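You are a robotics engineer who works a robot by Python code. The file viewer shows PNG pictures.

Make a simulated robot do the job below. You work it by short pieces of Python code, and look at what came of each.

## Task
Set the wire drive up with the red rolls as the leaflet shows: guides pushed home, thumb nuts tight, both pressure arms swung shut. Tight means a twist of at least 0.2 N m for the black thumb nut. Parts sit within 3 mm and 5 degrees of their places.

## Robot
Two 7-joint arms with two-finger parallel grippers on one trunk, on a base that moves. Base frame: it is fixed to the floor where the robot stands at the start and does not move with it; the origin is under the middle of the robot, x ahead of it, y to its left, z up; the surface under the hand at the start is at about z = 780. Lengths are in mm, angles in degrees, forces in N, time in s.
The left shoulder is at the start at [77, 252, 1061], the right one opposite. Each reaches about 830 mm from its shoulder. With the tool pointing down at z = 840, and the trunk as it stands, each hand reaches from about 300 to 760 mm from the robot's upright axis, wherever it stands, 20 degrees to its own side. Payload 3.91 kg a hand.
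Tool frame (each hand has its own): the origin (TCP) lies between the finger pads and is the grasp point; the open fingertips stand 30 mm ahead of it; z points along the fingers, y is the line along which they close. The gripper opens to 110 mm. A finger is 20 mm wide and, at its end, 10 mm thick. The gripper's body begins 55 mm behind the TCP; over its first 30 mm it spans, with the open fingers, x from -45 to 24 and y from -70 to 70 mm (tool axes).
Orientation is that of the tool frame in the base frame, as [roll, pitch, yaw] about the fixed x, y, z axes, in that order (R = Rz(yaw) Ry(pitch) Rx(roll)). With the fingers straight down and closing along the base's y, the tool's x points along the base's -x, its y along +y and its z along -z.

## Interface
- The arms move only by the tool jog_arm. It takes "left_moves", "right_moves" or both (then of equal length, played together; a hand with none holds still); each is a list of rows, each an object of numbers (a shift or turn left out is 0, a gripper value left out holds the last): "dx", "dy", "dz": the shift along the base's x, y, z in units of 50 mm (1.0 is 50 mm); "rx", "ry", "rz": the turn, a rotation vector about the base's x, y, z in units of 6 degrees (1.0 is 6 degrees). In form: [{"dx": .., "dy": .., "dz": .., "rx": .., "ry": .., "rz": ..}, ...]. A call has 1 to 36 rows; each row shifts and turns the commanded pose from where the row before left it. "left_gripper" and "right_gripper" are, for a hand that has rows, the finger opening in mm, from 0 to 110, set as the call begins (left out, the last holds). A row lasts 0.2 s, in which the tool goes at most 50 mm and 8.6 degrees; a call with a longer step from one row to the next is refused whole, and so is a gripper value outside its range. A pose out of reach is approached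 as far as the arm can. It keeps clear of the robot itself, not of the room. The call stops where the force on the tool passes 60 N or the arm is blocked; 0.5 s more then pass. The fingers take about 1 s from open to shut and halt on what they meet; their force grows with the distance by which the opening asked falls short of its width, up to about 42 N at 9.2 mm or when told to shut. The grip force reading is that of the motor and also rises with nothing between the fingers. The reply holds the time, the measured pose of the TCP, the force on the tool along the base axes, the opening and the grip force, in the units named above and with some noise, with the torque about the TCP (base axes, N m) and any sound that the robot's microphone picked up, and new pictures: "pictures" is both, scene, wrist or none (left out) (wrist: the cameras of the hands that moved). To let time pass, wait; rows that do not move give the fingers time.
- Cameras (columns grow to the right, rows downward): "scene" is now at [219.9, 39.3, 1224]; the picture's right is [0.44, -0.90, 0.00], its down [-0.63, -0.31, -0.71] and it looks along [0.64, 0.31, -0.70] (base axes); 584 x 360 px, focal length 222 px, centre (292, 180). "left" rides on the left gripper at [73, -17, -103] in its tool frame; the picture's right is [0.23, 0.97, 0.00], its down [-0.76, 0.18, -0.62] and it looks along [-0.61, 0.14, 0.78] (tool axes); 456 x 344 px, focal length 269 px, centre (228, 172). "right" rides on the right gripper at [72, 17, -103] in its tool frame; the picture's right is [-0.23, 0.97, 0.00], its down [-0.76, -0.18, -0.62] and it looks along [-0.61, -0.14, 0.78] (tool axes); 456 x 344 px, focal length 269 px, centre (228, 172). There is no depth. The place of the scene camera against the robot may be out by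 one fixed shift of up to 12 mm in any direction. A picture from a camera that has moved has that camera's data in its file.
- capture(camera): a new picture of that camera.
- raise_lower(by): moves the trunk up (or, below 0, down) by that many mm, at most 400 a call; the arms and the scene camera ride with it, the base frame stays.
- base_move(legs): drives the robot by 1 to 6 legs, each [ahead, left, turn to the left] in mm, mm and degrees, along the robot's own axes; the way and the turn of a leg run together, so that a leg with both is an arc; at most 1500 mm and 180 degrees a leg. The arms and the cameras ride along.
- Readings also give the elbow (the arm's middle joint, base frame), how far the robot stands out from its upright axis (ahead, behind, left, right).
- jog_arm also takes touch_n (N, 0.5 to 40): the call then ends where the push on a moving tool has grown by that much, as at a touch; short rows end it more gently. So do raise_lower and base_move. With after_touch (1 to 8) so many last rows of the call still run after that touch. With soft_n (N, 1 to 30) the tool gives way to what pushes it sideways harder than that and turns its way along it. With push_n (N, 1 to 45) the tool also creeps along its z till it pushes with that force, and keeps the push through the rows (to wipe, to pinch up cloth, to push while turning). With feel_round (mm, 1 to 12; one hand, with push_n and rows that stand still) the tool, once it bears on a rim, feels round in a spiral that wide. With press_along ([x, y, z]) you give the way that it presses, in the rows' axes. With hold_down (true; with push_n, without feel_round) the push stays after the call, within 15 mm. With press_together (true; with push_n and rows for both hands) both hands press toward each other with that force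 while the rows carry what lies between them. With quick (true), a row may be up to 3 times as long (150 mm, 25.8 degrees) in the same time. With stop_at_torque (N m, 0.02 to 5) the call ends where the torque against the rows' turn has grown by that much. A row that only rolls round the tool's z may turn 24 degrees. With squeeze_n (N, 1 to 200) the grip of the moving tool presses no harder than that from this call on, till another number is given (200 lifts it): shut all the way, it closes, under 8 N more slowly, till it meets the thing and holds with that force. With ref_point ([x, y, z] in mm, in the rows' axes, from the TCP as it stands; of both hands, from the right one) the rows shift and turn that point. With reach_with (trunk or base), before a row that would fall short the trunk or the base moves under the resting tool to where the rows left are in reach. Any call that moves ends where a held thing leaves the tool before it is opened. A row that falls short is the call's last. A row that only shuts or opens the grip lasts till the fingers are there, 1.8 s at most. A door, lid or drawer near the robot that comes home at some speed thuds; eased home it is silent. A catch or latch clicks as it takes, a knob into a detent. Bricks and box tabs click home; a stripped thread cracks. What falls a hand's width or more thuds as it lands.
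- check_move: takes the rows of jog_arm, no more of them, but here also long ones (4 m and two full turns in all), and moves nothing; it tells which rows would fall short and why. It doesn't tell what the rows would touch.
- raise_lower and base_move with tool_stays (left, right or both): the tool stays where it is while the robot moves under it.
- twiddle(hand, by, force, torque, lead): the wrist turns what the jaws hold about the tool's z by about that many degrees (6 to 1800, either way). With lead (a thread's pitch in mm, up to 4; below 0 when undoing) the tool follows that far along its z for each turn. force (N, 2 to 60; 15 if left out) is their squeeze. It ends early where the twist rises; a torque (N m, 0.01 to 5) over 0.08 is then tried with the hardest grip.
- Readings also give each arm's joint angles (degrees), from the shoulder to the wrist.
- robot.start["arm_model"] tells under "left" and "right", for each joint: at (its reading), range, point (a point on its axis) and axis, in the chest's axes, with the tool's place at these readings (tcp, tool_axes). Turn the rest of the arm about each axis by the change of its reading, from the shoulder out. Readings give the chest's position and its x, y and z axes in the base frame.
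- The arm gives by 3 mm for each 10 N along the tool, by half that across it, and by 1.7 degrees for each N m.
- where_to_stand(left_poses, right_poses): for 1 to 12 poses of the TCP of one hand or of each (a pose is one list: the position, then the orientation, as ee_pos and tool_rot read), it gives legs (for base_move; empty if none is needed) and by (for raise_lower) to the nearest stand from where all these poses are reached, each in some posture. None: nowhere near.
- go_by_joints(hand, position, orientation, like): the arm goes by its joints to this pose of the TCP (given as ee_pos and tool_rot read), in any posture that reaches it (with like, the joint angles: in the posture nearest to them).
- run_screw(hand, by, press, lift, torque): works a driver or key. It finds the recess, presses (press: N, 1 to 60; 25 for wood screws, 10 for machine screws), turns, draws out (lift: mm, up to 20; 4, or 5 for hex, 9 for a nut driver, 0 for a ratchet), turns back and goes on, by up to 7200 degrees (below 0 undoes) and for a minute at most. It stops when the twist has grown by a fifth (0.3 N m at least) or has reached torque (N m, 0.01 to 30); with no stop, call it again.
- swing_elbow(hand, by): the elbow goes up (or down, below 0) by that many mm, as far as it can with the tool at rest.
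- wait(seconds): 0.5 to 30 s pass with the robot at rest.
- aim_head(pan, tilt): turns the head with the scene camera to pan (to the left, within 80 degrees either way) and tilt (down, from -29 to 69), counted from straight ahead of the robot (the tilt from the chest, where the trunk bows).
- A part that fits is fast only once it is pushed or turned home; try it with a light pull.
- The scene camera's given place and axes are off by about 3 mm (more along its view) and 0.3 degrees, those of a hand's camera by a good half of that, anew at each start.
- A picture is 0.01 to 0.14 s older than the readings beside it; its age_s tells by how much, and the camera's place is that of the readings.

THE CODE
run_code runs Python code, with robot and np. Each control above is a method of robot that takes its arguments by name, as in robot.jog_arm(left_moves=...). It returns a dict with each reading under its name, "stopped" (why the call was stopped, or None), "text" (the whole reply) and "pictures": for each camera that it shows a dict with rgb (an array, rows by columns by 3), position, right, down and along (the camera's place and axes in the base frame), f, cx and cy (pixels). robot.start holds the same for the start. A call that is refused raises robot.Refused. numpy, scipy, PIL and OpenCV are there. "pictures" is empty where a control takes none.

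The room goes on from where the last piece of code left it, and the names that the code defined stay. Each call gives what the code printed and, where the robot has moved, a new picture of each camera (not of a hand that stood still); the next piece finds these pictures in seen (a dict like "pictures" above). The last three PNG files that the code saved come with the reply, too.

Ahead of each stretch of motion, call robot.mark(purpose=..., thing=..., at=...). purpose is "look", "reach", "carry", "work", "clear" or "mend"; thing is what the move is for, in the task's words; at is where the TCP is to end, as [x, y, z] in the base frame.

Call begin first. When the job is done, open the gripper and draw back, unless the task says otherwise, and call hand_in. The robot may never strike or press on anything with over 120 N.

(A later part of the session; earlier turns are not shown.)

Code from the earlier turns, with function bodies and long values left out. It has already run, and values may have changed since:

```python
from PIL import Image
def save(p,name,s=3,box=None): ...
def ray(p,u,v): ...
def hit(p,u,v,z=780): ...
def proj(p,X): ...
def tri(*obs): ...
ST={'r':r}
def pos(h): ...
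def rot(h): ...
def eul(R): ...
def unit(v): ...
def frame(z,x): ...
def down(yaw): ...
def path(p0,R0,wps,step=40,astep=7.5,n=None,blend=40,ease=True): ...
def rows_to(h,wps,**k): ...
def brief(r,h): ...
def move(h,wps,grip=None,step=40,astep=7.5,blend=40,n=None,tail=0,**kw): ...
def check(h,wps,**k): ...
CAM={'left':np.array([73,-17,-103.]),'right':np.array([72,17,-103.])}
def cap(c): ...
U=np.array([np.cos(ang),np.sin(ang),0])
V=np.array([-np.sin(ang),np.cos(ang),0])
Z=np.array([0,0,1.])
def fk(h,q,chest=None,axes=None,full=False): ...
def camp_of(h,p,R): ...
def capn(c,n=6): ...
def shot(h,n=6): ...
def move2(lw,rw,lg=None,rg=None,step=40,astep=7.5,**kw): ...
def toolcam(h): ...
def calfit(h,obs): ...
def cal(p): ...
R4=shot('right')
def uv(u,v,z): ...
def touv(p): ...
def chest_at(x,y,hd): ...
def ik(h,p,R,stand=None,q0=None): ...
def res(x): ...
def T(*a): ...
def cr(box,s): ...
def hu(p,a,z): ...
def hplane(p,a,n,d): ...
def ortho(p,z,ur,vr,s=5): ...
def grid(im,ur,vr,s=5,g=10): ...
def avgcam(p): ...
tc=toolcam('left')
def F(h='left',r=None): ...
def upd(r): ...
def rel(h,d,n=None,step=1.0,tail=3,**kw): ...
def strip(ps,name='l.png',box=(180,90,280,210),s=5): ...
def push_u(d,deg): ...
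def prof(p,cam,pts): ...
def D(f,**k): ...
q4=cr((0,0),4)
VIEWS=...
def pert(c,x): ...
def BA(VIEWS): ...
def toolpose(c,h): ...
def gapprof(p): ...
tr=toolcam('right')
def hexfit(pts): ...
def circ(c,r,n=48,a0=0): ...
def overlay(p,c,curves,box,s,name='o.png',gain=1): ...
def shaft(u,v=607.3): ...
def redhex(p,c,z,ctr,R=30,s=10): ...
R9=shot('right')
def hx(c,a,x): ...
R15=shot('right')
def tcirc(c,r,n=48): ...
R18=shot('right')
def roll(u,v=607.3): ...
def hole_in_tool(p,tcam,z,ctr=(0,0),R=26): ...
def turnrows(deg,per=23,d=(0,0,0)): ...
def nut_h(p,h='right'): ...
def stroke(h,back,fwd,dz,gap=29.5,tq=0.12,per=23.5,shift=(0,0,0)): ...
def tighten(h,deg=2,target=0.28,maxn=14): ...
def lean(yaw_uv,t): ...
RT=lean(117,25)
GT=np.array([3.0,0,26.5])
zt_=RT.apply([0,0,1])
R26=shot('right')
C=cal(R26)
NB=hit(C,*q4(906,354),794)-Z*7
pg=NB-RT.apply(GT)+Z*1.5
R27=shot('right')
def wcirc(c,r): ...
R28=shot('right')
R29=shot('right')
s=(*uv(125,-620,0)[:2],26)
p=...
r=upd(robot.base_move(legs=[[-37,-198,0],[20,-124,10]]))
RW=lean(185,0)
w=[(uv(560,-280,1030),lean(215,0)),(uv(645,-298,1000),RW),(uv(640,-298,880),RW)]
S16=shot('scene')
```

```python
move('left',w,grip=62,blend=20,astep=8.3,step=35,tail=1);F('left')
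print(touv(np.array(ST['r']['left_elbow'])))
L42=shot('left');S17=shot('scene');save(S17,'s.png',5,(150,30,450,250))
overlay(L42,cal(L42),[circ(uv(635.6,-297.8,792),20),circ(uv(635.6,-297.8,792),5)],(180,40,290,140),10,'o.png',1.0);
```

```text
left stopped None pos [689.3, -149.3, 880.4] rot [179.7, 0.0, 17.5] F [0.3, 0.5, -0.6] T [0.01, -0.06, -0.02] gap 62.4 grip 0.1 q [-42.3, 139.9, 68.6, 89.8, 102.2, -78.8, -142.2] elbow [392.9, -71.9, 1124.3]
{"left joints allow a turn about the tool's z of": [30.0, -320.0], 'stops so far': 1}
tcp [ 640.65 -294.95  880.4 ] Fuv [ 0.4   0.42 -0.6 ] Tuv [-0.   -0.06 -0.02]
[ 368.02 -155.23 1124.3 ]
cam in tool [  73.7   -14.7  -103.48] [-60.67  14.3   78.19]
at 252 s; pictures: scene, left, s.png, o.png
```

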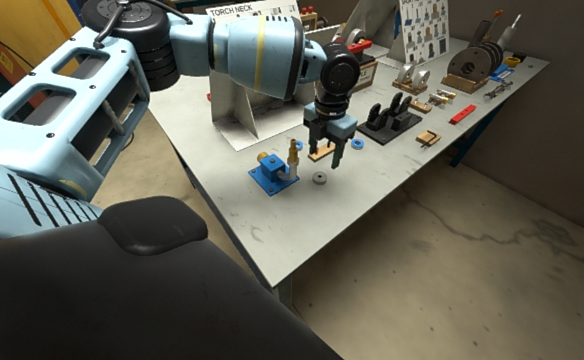

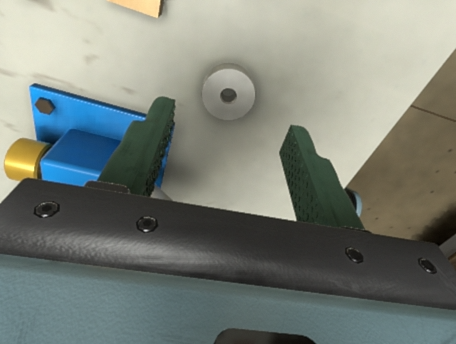

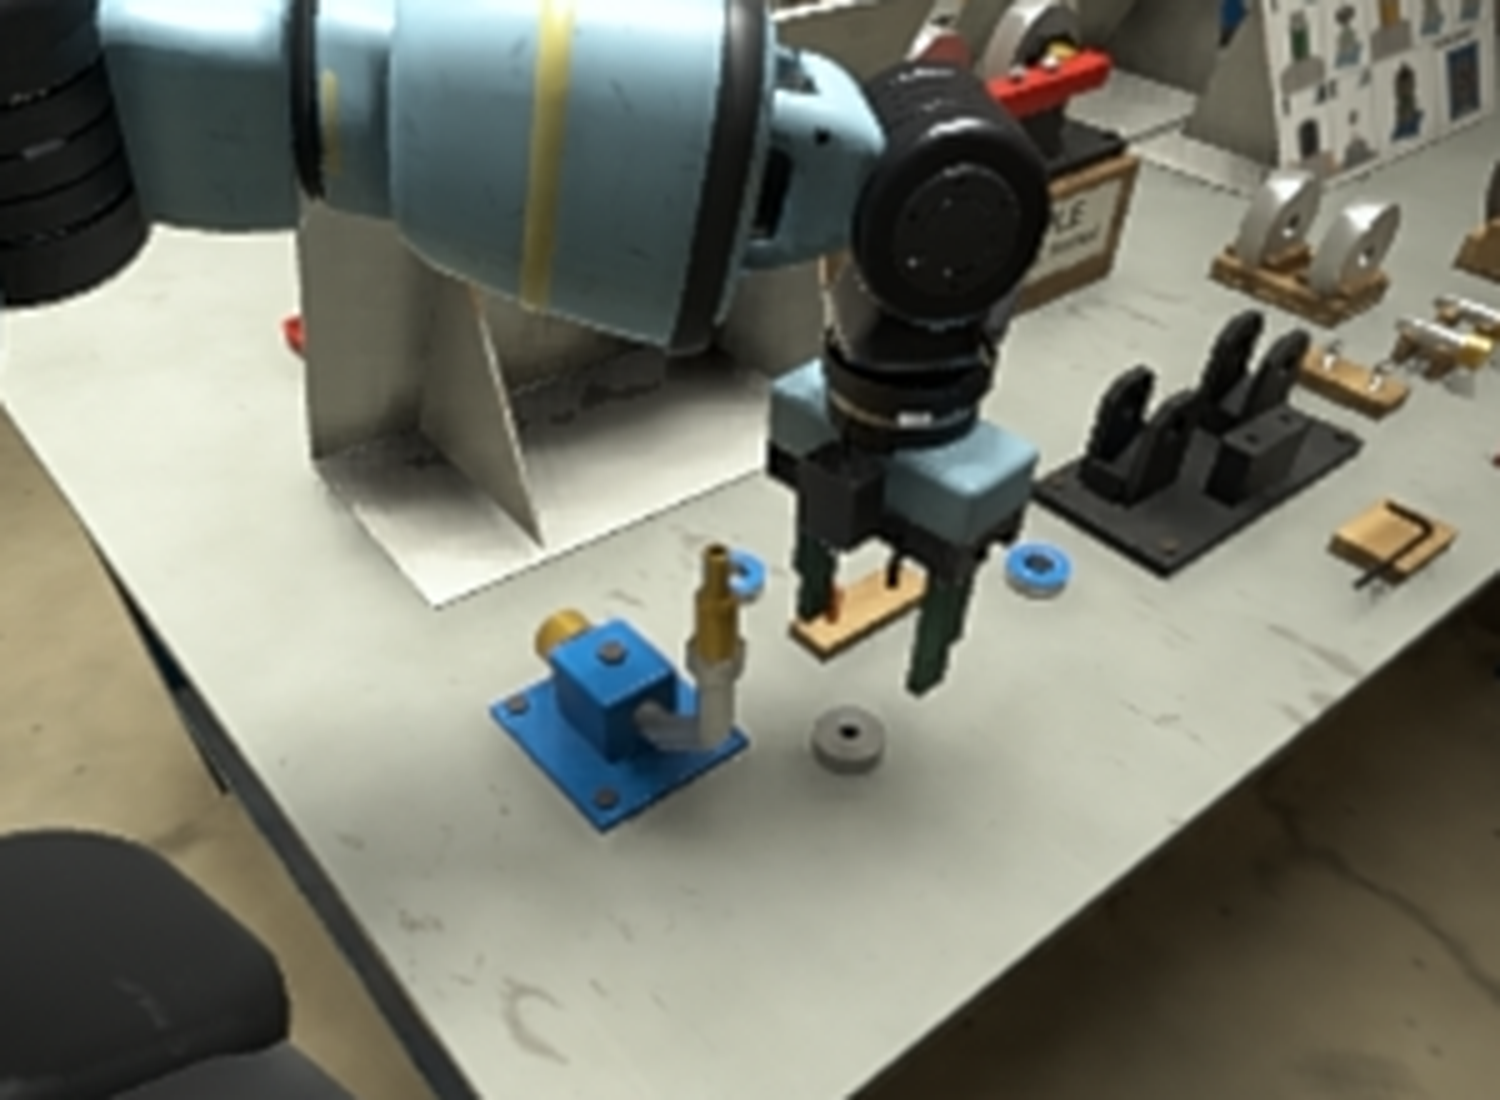

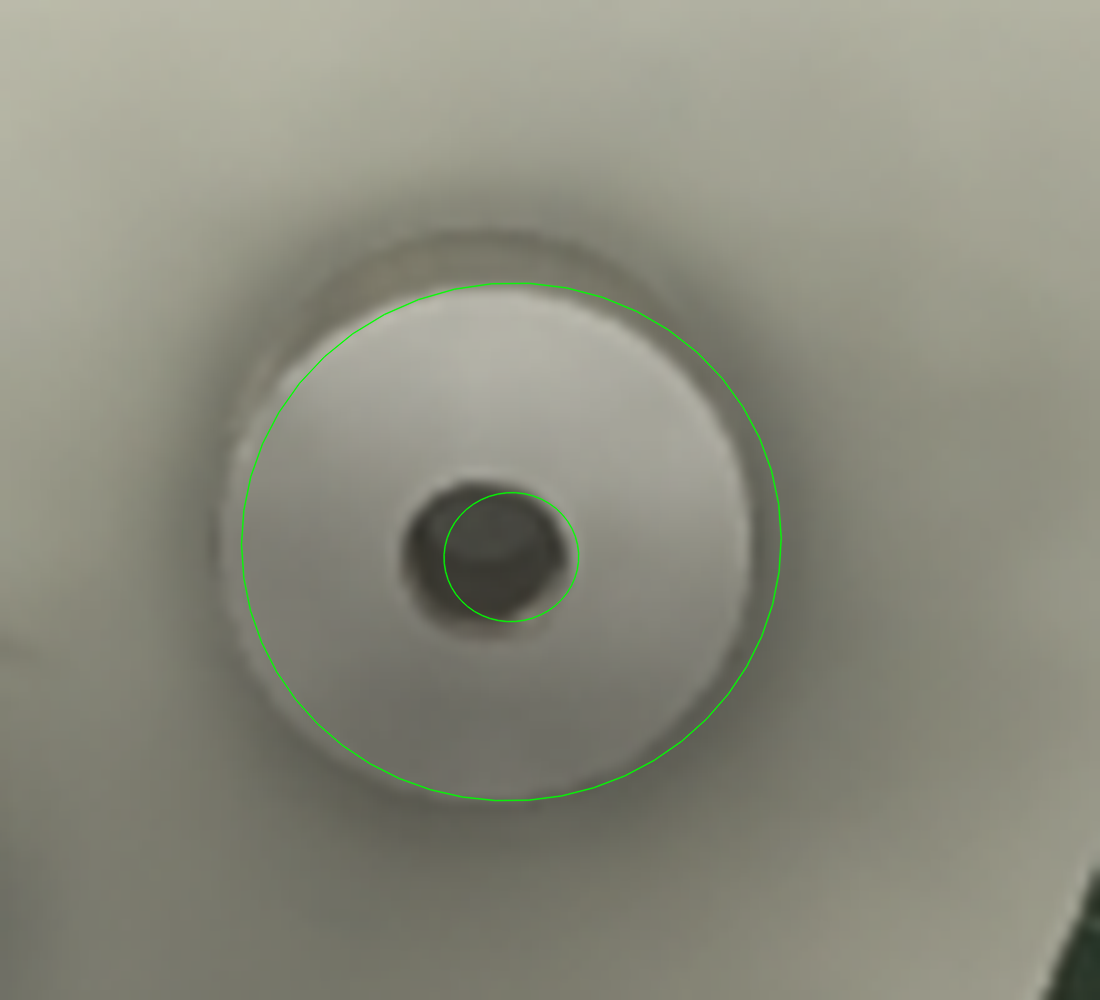

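```python
t=hit(cal(L42),180+48.6,40+56,792)
def fore_clear(h,X):
    _,_,pts=fk(h,ST['r'][h+'_joint angles'],full=True);w_=pts[5];d=unit(pts[4]-w_);v=X-w_
    return round(float(v@d)),round(float(np.linalg.norm(v-d*(v@d))))
_,_,pts=fk('left',ST['r']['left_joint angles'],full=True);dd=unit(pts[4]-pts[5]);cc_=pts[5]+dd*95
o_,d_=ray(S17,150+690/5,30+352/5);print('forearm radius',np.linalg.norm(np.cross(cc_-o_,d_)))
move('left',[([t[0],t[1],838],None)],step=15);fc=fore_clear('left',uv(549,-295,946));print(fc)
if fc[1]>104:
    move('left',[([t[0],t[1],813],None)],step=6,touch_n=5);print(fore_clear('left',uv(549,-295,946)))
    r=upd(robot.jog_arm(left_moves=[{'dx':0}],left_gripper=0));brief(r,'left');F('left')
    L43=shot('left')
    overlay(L43,tc,[tcirc([0,0,21],20),tcirc([0,0,21],6)],(180,80,280,180),10,'o.png',1.3);
```

```text
forearm radius 74.91524723458565
left stopped None pos [682.2, -154.5, 840.1] rot [179.7, 0.0, 17.5] F [-0.2, -0.4, 0.0] T [0.0, -0.02, 0.01] gap 62.4 grip 0.0 q [-46.5, 139.3, 68.0, 91.5, 98.6, -75.1, -140.5] elbow [397.2, -68.0, 1104.5]
{"left joints allow a turn about the tool's z of": [30.0, -310.0], 'stops so far': 1}
(48, 108)
left stopped None pos [686.2, -151.1, 812.4] rot [179.7, 0.1, 17.5] F [0.2, 0.4, 1.3] T [0.0, 0.0, 0.0] gap 62.4 grip 0.2 q [-49.0, 140.1, 66.7, 89.8, 97.3, -72.4, -141.2] elbow [401.3, -69.7, 1091.0]
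{"left joints allow a turn about the tool's z of": [30.0, -310.0], 'stops so far': 1}
(52, 89)
left stopped None pos [686.1, -151.4, 812.5] rot [-180.0, -0.3, 17.5] F [0.3, 0.3, 0.4] T [-0.03, 0.01, 0.01] gap 38.8 grip 41.9 q [-48.8, 140.1, 66.5, 90.1, 96.9, -72.2, -140.7] elbow [402.5, -70.8, 1095.9]
{'left_mean force': [0.09, 0.03, 0.38], 'right_mean force': [-0.1, 0.15, -0.23], "left joints allow a turn about the tool's z of": [30.0, -310.0], 'stops so far': 1}
tcp [ 637.07 -296.31  812.5 ] Fuv [0.09 0.01 0.38] Tuv [-0.03  0.02  0.01]
cam in tool [  74.19  -16.1  -103.51] [-60.7  14.1  78.2]
at 256 s; pictures: scene, left, o.png
```

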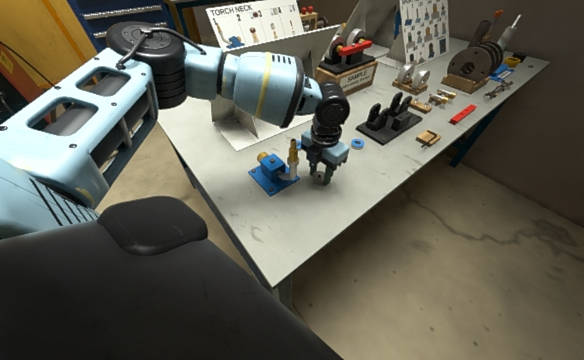

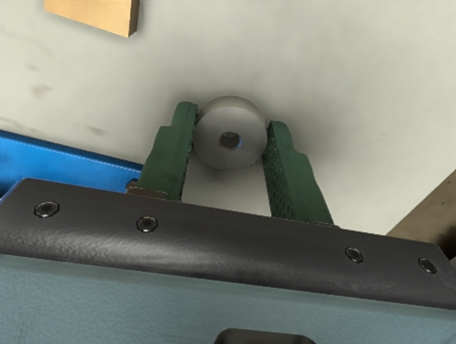

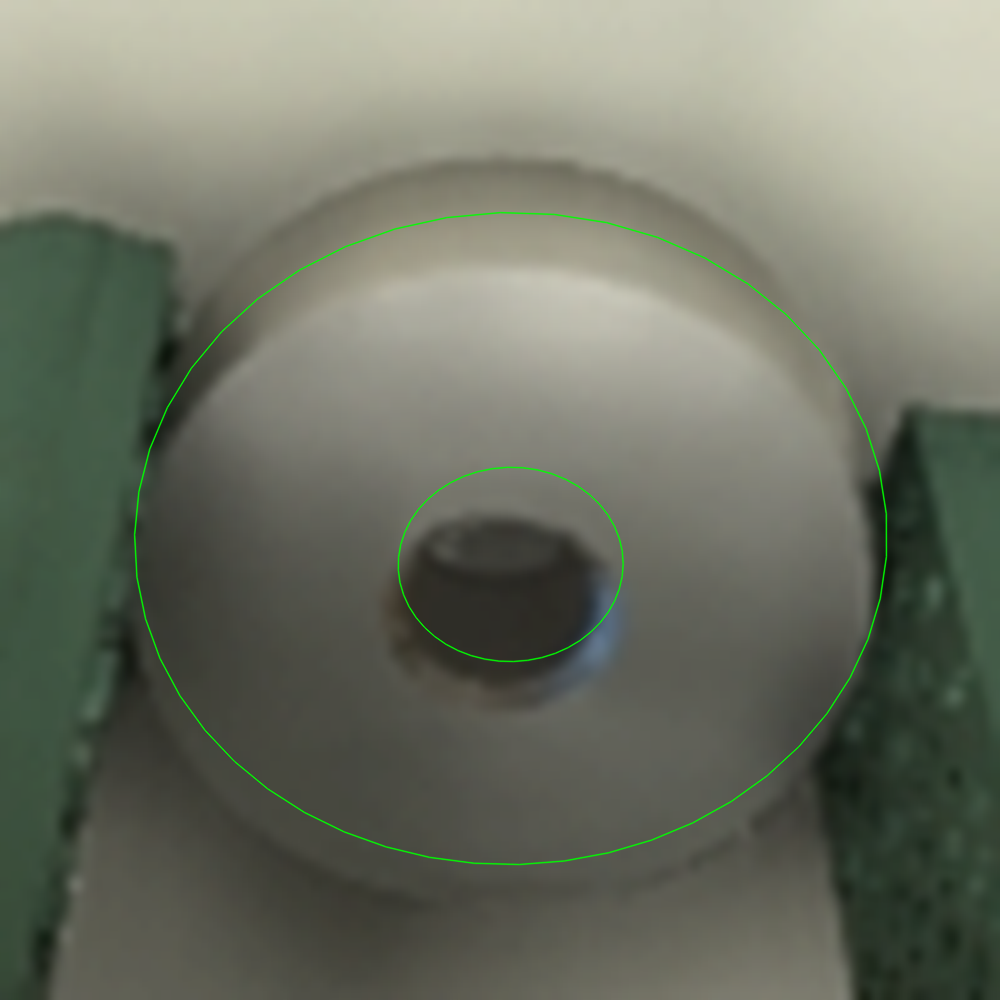

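```python
robot.mark(purpose="carry",thing="pressure roll and black thumb nut",at=uv(947.5,607.3,912).tolist())
w=[(uv(645,-296,900),RW),(uv(645,-296,1020),RW),(uv(520,-262,1045),lean(250,0)),(uv(385,-225,1030),lean(335,0))]
check('left',w)
move('left',w,blend=20,astep=8.4,step=40)
# back round the leg, along the end, round the corner, along the side
r=upd(robot.base_move(legs=[[-25,200,-13.4],[0,1222,0],[0,335*np.pi/2,-90],[0,385,0]]))
print(r['stopped'],r.get('cut short'),touv(np.array([*r['robot x, y, heading'][:2],0])),r['robot x, y, heading']);print(touv(pos('left')),touv(pos('right')))
S18=shot('scene');save(S18,'s.png',3)
L44=shot('left');R30=shot('right')
strip([R29,R30,L43,L44],name='r.png',box=(180,75,280,180),s=4)
```

```text
every row is in reach
left stopped None pos [422.5, -135.0, 1030.0] rot [179.9, 0.4, 167.3] F [0.6, 0.1, -1.8] T [0.0, 0.04, 0.03] gap 38.8 grip 42.3 q [1.6, 98.2, 60.0, 129.1, 114.6, -106.8, 10.2] elbow [146.9, -47.5, 1119.4]
{"left joints allow a turn about the tool's z of": [180.0, -160.0], 'stops so far': 1}
None leg 3 [ 821.24 1084.25    0.  ] [567.1, 1236.3, -79.0]
[1189.42  732.42 1029.4 ] [ 592.03  740.62 1009.1 ]
cam in tool [  73.54  -14.84 -105.79] [-60.52  14.32  78.32]
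cam in tool [  72.09   16.19 -104.48] [-60.51 -13.96  78.38]
at 283 s; pictures: scene, right, left, s.png, r.png
```

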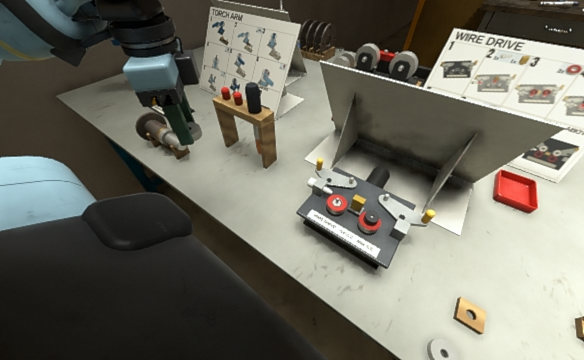

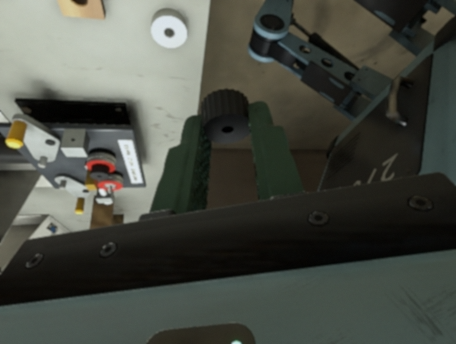

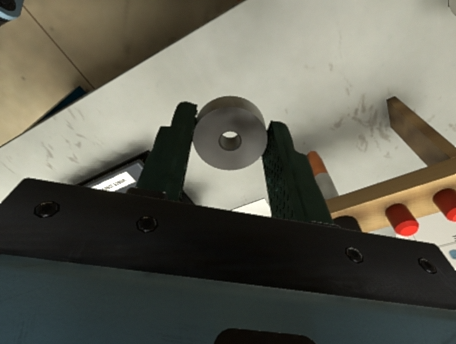

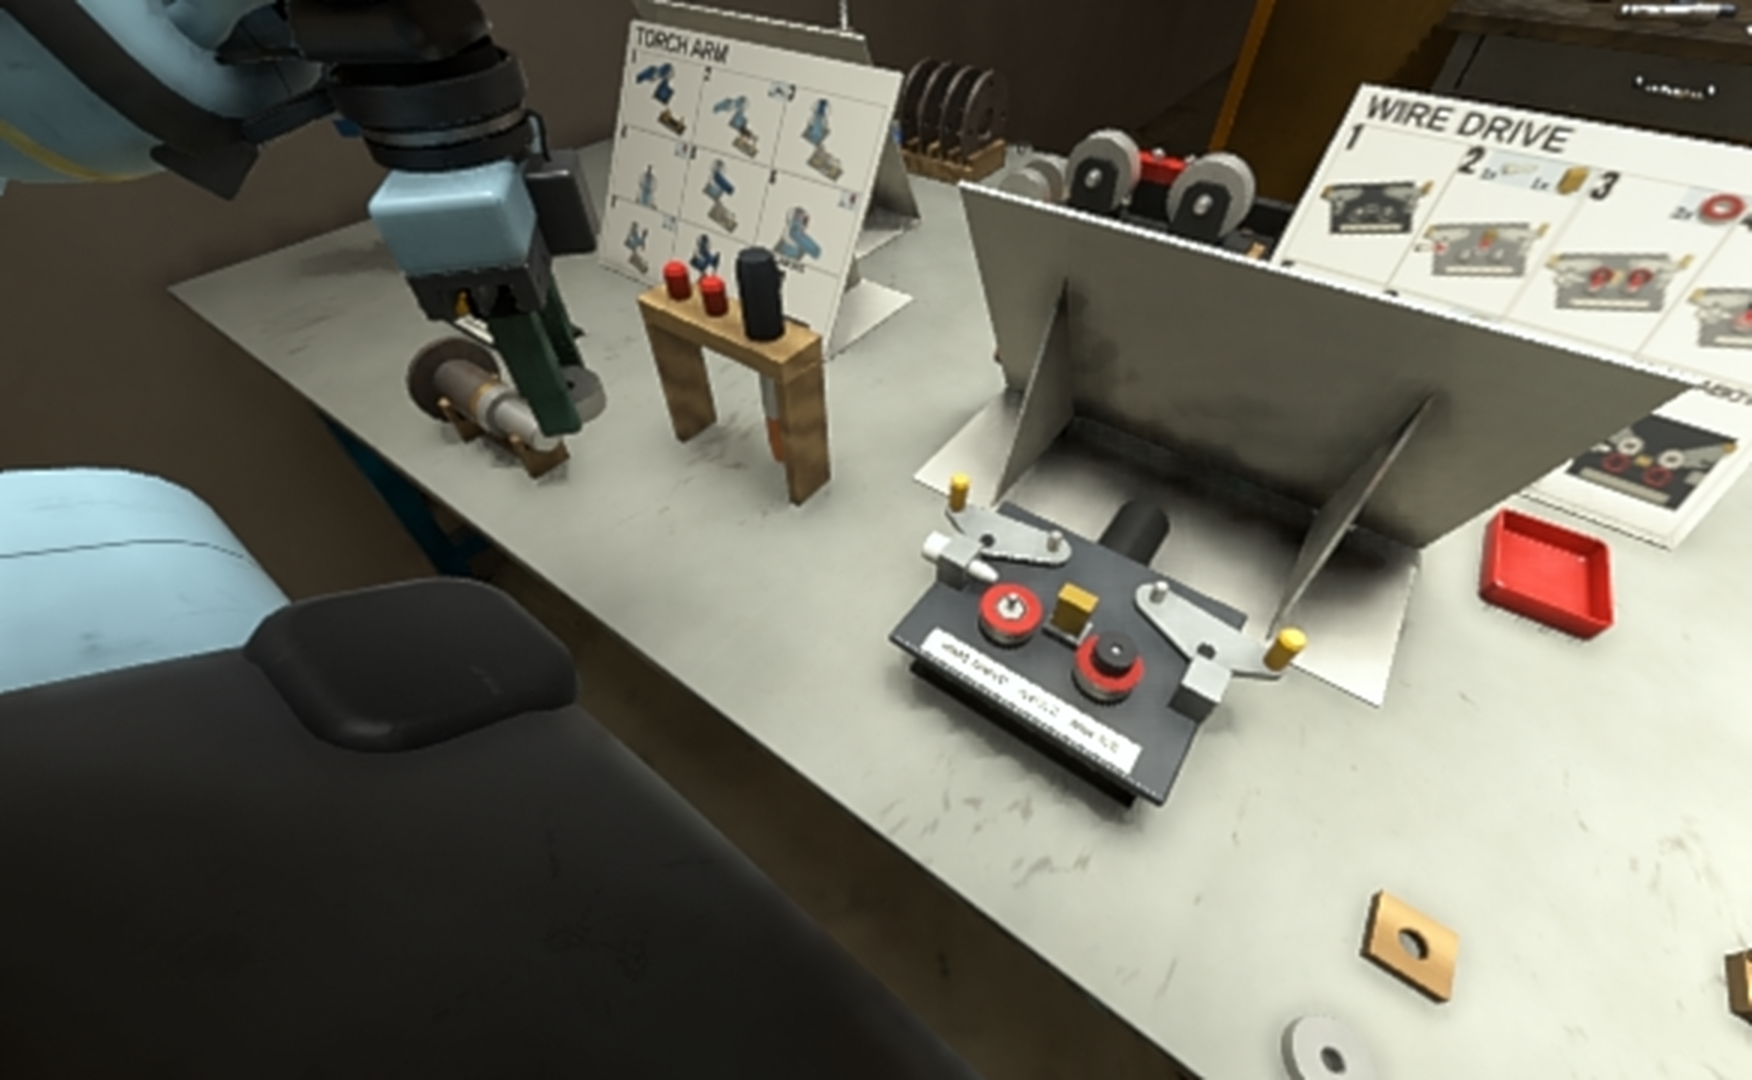

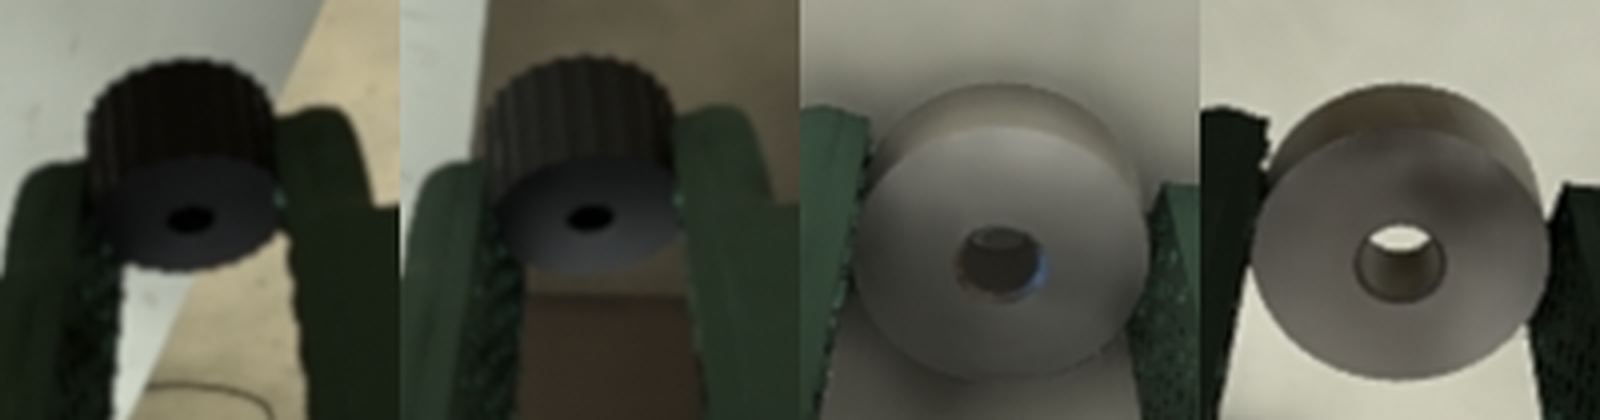

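```python
def nutcurves(top,tilt):
    a=np.array([-np.sin(np.radians(tilt)),0,-np.cos(np.radians(tilt))]) # nut's up axis in the tool frame
    e1=np.array([0,1.,0]);e2=np.cross(e1,a);t=np.linspace(0,2*np.pi,49)[:,None]
    c=lambda o,r:o+r*(np.cos(t)*e1+np.sin(t)*e2)
    top=np.array(top);return [c(top,12.9),c(top,3),c(top-16*a,12.9)]
print(R28['R'].inv().apply(Z))
top0=R28['R'].inv().apply(hit(cal(R28),180+383/8,75+440/8,796)-R28['tcp']);print(top0)
R30=shot('right',12)
i1=overlay(R29,tr,nutcurves(top0,25.1),(195,82,260,150),13,None,2.2)
i2=overlay(R30,tr,nutcurves(top0,25.1),(195,82,260,150),13,None,1.8)
Image.fromarray(np.hstack([i1,i2])).save('o.png')
```

```text
[-0.42 -0.   -0.91]
[ 3.73  0.18 17.69]
cam in tool [  72.09   16.19 -104.48] [-60.51 -13.96  78.38]
at 283 s; pictures: o.png
```

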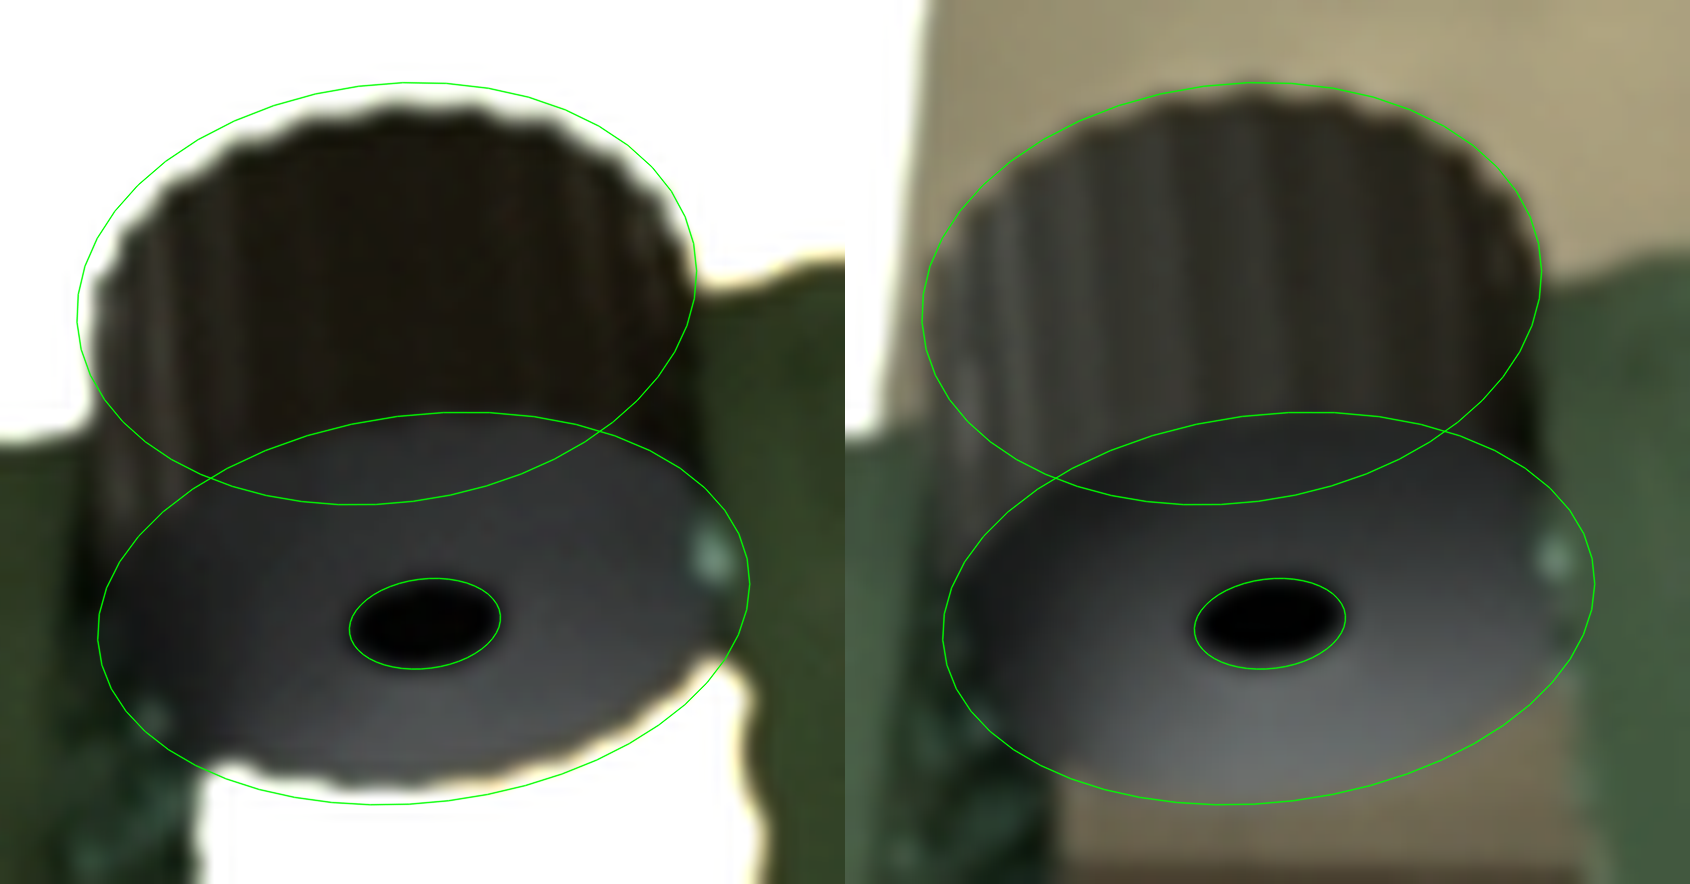

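```python
top1=top0+1.2*unit(top0-CAM['right']);upT=np.array([-np.sin(np.radians(25.1)),0,-np.cos(np.radians(25.1))])
bot1=top1-16*upT;print(top1,bot1)
RL=lean(-30,25.1)
ST1=uv(947.4,607.4,875.3)
robot.mark(purpose="carry",thing="black thumb nut",at=(ST1-RL.apply(bot1)).tolist())
w=[(uv(850,640,975),RL),(ST1+Z*32-RL.apply(bot1),RL)]
check('right',w+[(ST1-Z*8-RL.apply(bot1),RL)])
move('right',w,blend=20,step=35,tail=1);F('right')
R31=shot('right');save(R31,'r.png',4,(0,0,456,240))
S19=shot('scene',12);save(S19,'s.png',14,(290,150,390,235))
```

```text
[ 3.15  0.04 18.73] [ 9.94  0.04 33.22]
every row is in reach
right stopped None pos [788.7, 798.2, 943.7] rot [179.9, 25.0, 162.4] F [-0.1, -0.3, -0.7] T [0.0, 0.02, 0.02] gap 23.1 grip 41.5 q [124.9, 3.7, -84.2, 94.6, 80.9, -73.9, 30.8] elbow [404.4, 788.2, 1084.5]
{"right joints allow a turn about the tool's z of": [160.0, -200.0], 'stops so far': 1}
tcp [942.77 608.57 943.7 ] Fuv [-0.16 -0.27 -0.7 ] Tuv [0.   0.02 0.02]
cam in tool [  71.42   17.17 -104.33] [-60.66 -14.05  78.25]
at 286 s; pictures: scene, right, r.png, s.png
```

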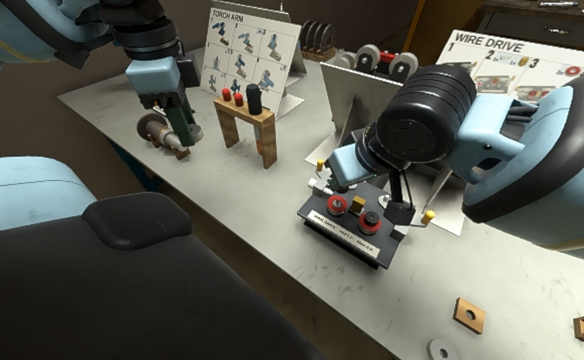

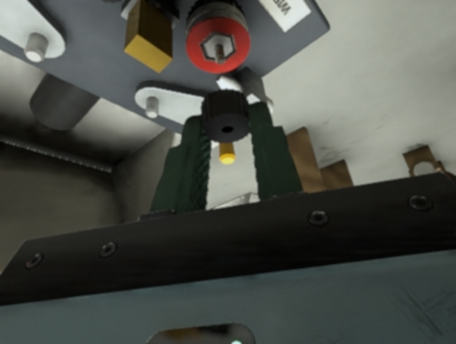

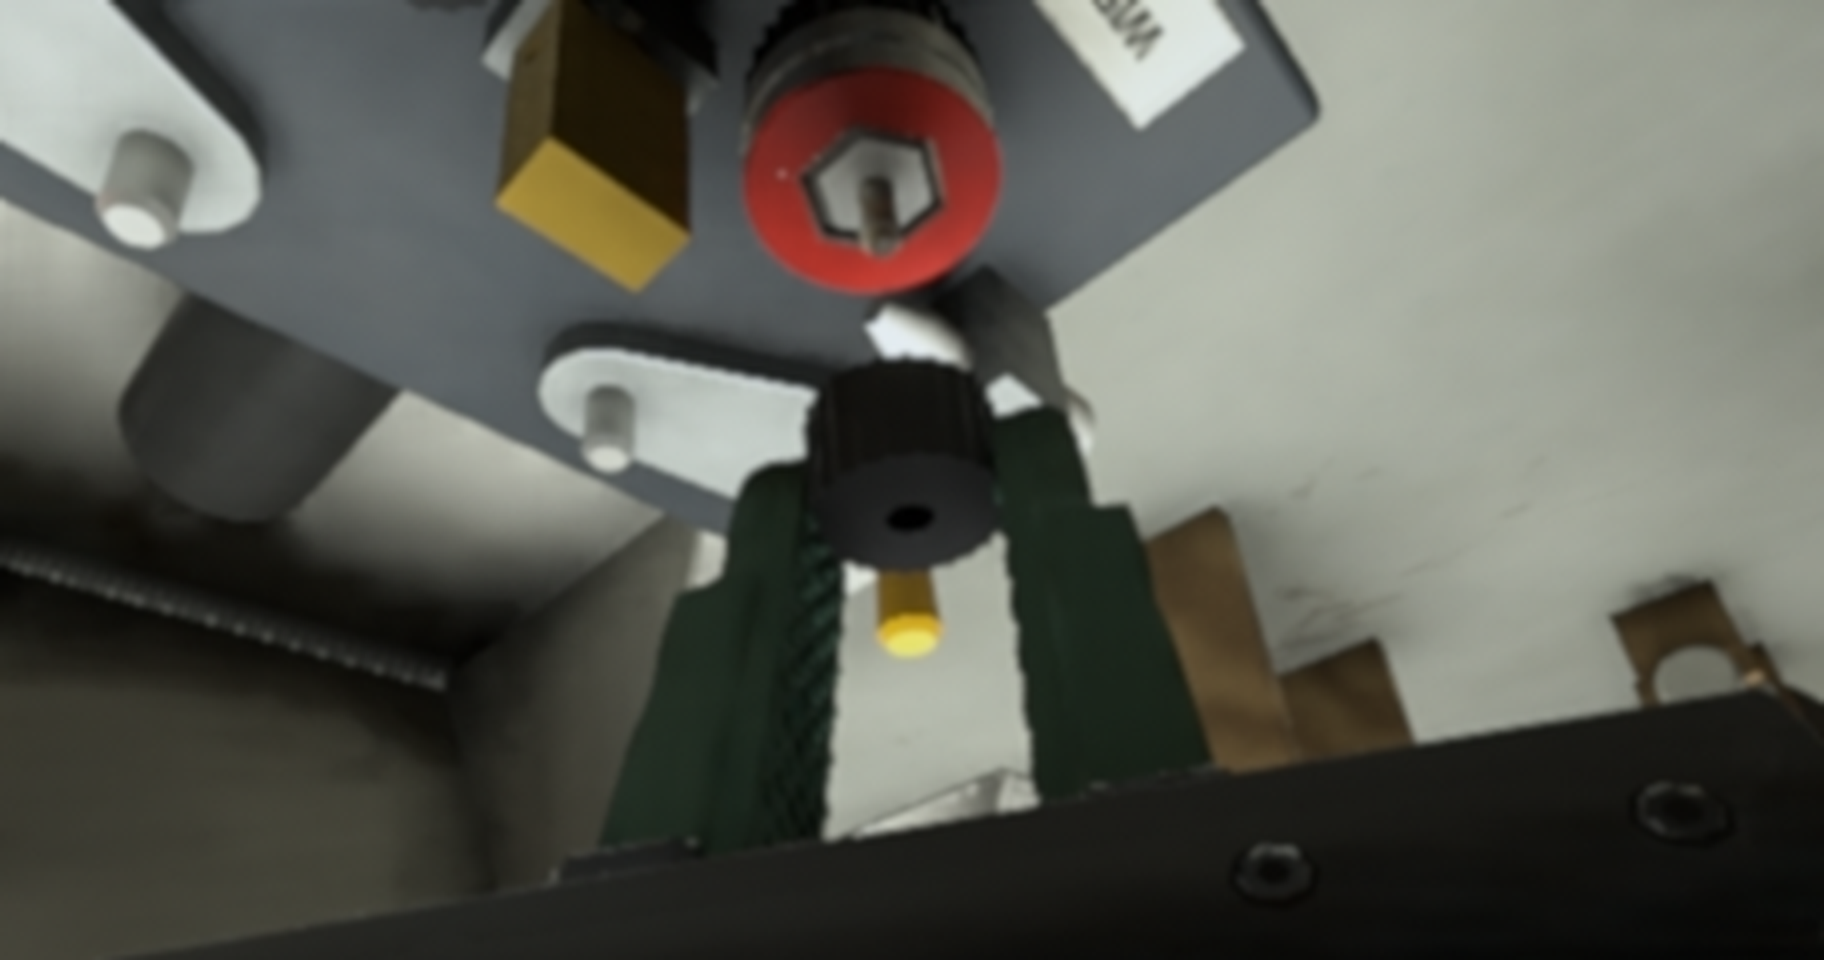

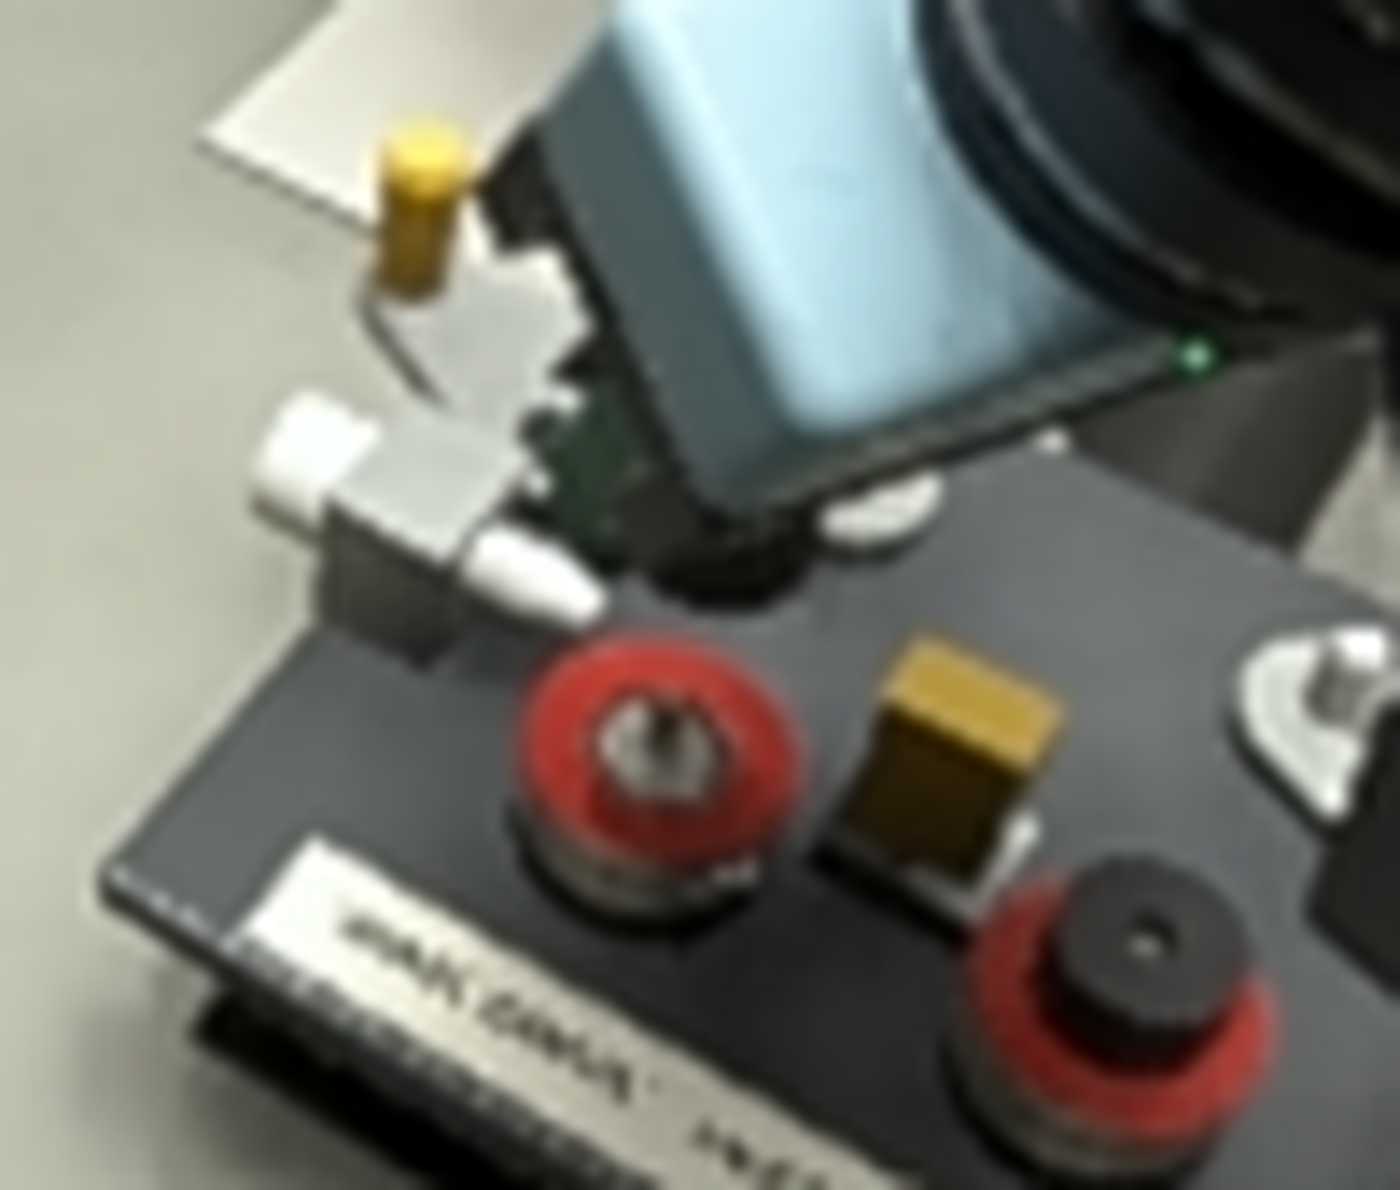

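```python
def vw(p): return [d for q,d in VIEWS if q is p][0]
vw(R9).update(D(q4,brA=(970,581),brB=(918,632),brC=(1014,698),brD=(1066,652)))
vw(R18).update(D(q4,brB=(745,200),brC=(603,208),brD=(620,297),brA=(755,288)))
vw(R15).update(D(q4,brA=(753,122),brB=(654,146),brC=(700,315),brD=(795,296)))
VIEWS.append((R31,D(q4,brA=(552,137),brB=(496,206),brC=(636,293),brD=(691,236),stud1=(879,243),pin1=(607,459),pin2=(134,227),labO_hi=(1246,47),labI_hi=(1140,130),knob1=(910,641))))
M,cams=BA(VIEWS)
for n in('stud1','stud2','pin1','pin2','piv1','piv2','knob1','knob2','brA','brB','brC','brD'):print(n,touv(M[n]).round(1))
tp,tR=toolpose(cams[-1],'right');print(touv(tp),eul(tR))
d=M['stud1']-(tp+tR.apply(bot1));print(touv(d),touv(tR.apply(upT))*57.3)
c=M['stud1']
overlay(R31,cams[-1],[circ(c,2.5),circ(c-Z*14,20),circ(c-Z*14,3)],(180,5,260,80),12,'o.png',1.5);
```

```text
rms 0.8681713324096634
[[-0.34 -0.56 -0.11  0.03 -0.01 -0.11]
 [-0.64 -0.29  0.3  -0.07 -0.06  0.02]
 [ 0.54 -0.76  0.3  -0.12  0.04  0.18]
 [ 0.32  0.41  0.62  0.02 -0.06 -0.02]
 [ 0.64 -0.73 -0.47  0.09 -0.01  0.02]
 [ 0.01  0.18 -0.2   0.13  0.08  0.06]
 [-0.62  0.14  0.75 -0.07 -0.02 -0.05]
 [ 0.01  0.85 -0.13 -0.02 -0.06  0.02]
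 [-0.41  0.44  0.05 -0.03  0.07  0.01]
 [ 0.22 -0.26 -0.73 -0.08  0.04  0.1 ]
 [ 0.69  0.52 -0.26  0.07 -0.02  0.  ]
 [-0.37 -0.01 -0.02  0.22 -0.05 -0.06]]
stud1 [947.2 607.4 874.9]
stud2 [875.7 607.2 875.3]
pin1 [952.3 528.5 863.9]
pin2 [871.7 527.7 863.2]
piv1 [996.6 553.7 851.8]
piv2 [827.9 552.1 850.4]
knob1 [1034.7  533.9  878.8]
knob2 [789.1 533.8 881. ]
brA [900.5 593.6 881.6]
brB [901.  580.  881.2]
brC [923.2 579.9 881.3]
brD [922.8 593.9 881.7]
[943.05 608.88 943.53] [179.58950718522567, 24.970763087191767, 162.22444329085025]
[ -0.29   0.78 -34.3 ] [-0.08 -0.39 57.3 ]
at 286 s; pictures: o.png
```

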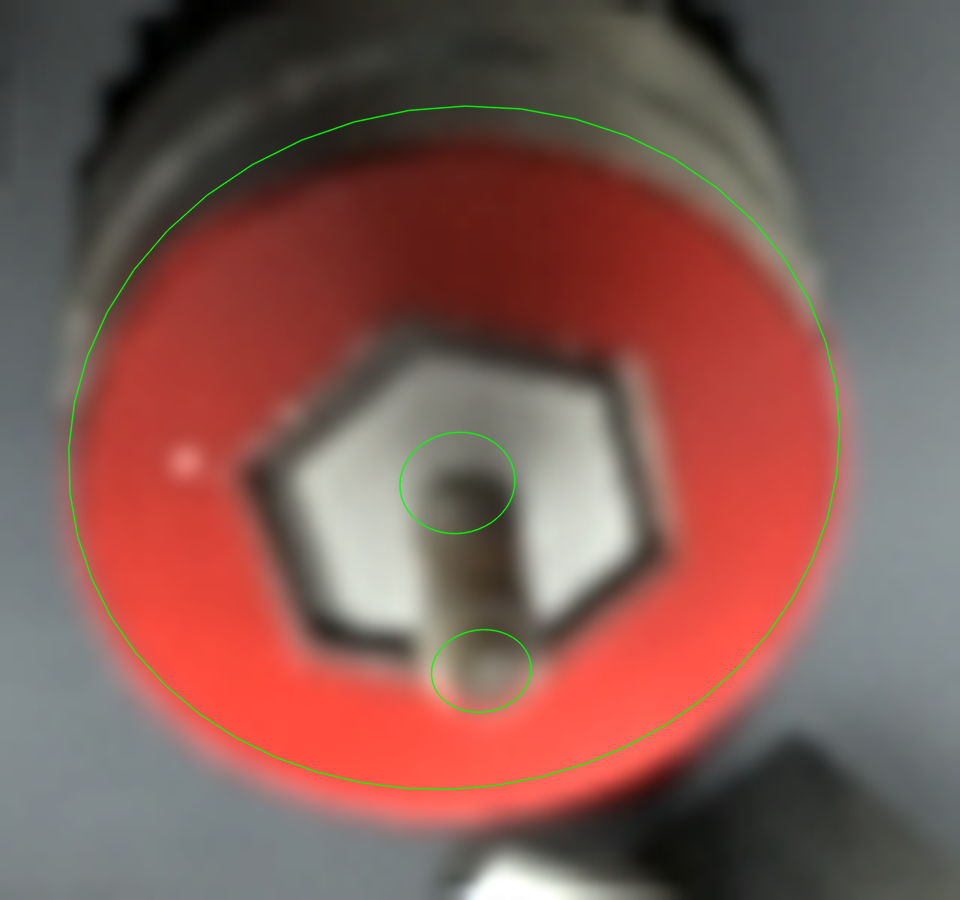

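```python
p=pos('right');dd=-U*0.3+V*0.7
move('right',[(p+dd-Z*12,None),(p+dd-Z*29,None)],step=10,blend=6)
R32=shot('right')
r=rel('right',-Z*15,step=0.7,tail=0,touch_n=3)
R33=shot('right')
def tiltcirc(o,r):
    e1=np.array([0,1.,0]);e2=np.cross(e1,upT);t=np.linspace(0,2*np.pi,49)[:,None];return o+r*(np.cos(t)*e1+np.sin(t)*e2)
def ov(p):
    hgt=(p['tcp']+p['R'].apply(bot1))[2]-863.2;print('nut bottom over roll',hgt)
    return overlay(p,tr,[tiltcirc(bot1-upT*hgt,20),tiltcirc(top1,3)],(180,45,275,150),8,None,1.8)
Image.fromarray(np.hstack([ov(R32),ov(R33)])).save('o.png')
```

```text
right stopped None pos [788.4, 799.9, 915.4] rot [179.9, 25.0, 162.4] F [0.2, -0.1, -0.8] T [-0.01, 0.0, 0.02] gap 23.1 grip 42.8 q [123.7, 4.0, -87.2, 95.6, 79.0, -71.2, 32.0] elbow [405.0, 786.6, 1069.4]
{"right joints allow a turn about the tool's z of": [170.0, -200.0], 'stops so far': 1}
cam in tool [  72.45   15.76 -104.04] [-60.68 -14.02  78.24]
right stopped stopped in row 18 (right hand): the force on the tool changed by as much as was asked; the commanded pose now lies on the row's line, as far along as the tool got pos [789.2, 799.4, 902.4] rot [180.0, 25.0, 162.4] F [0.5, -4.0, 1.2] T [-0.06, 0.02, -0.01] gap 23.1 grip 42.0 q [122.5, 4.0, -88.0, 95.8, 77.4, -70.5, 32.3] elbow [403.5, 786.4, 1062.9]
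{"right joints allow a turn about the tool's z of": [170.0, -200.0], 'stops so far': 1, 'stopped in row 18 (right hand)': "the force on the tool changed by as much as was asked; the commanded pose now lies on the row's line, as far along as the tool got"}
tcp [943.51 609.64 902.4 ] Fuv [-0.38 -4.01  1.2 ] Tuv [-0.05  0.03 -0.01]
cam in tool [  71.36   16.26 -104.44] [-60.54 -14.2   78.31]
nut bottom over roll 17.892215561013245
nut bottom over roll 4.892106810756559
at 291 s; pictures: scene, right, o.png
```

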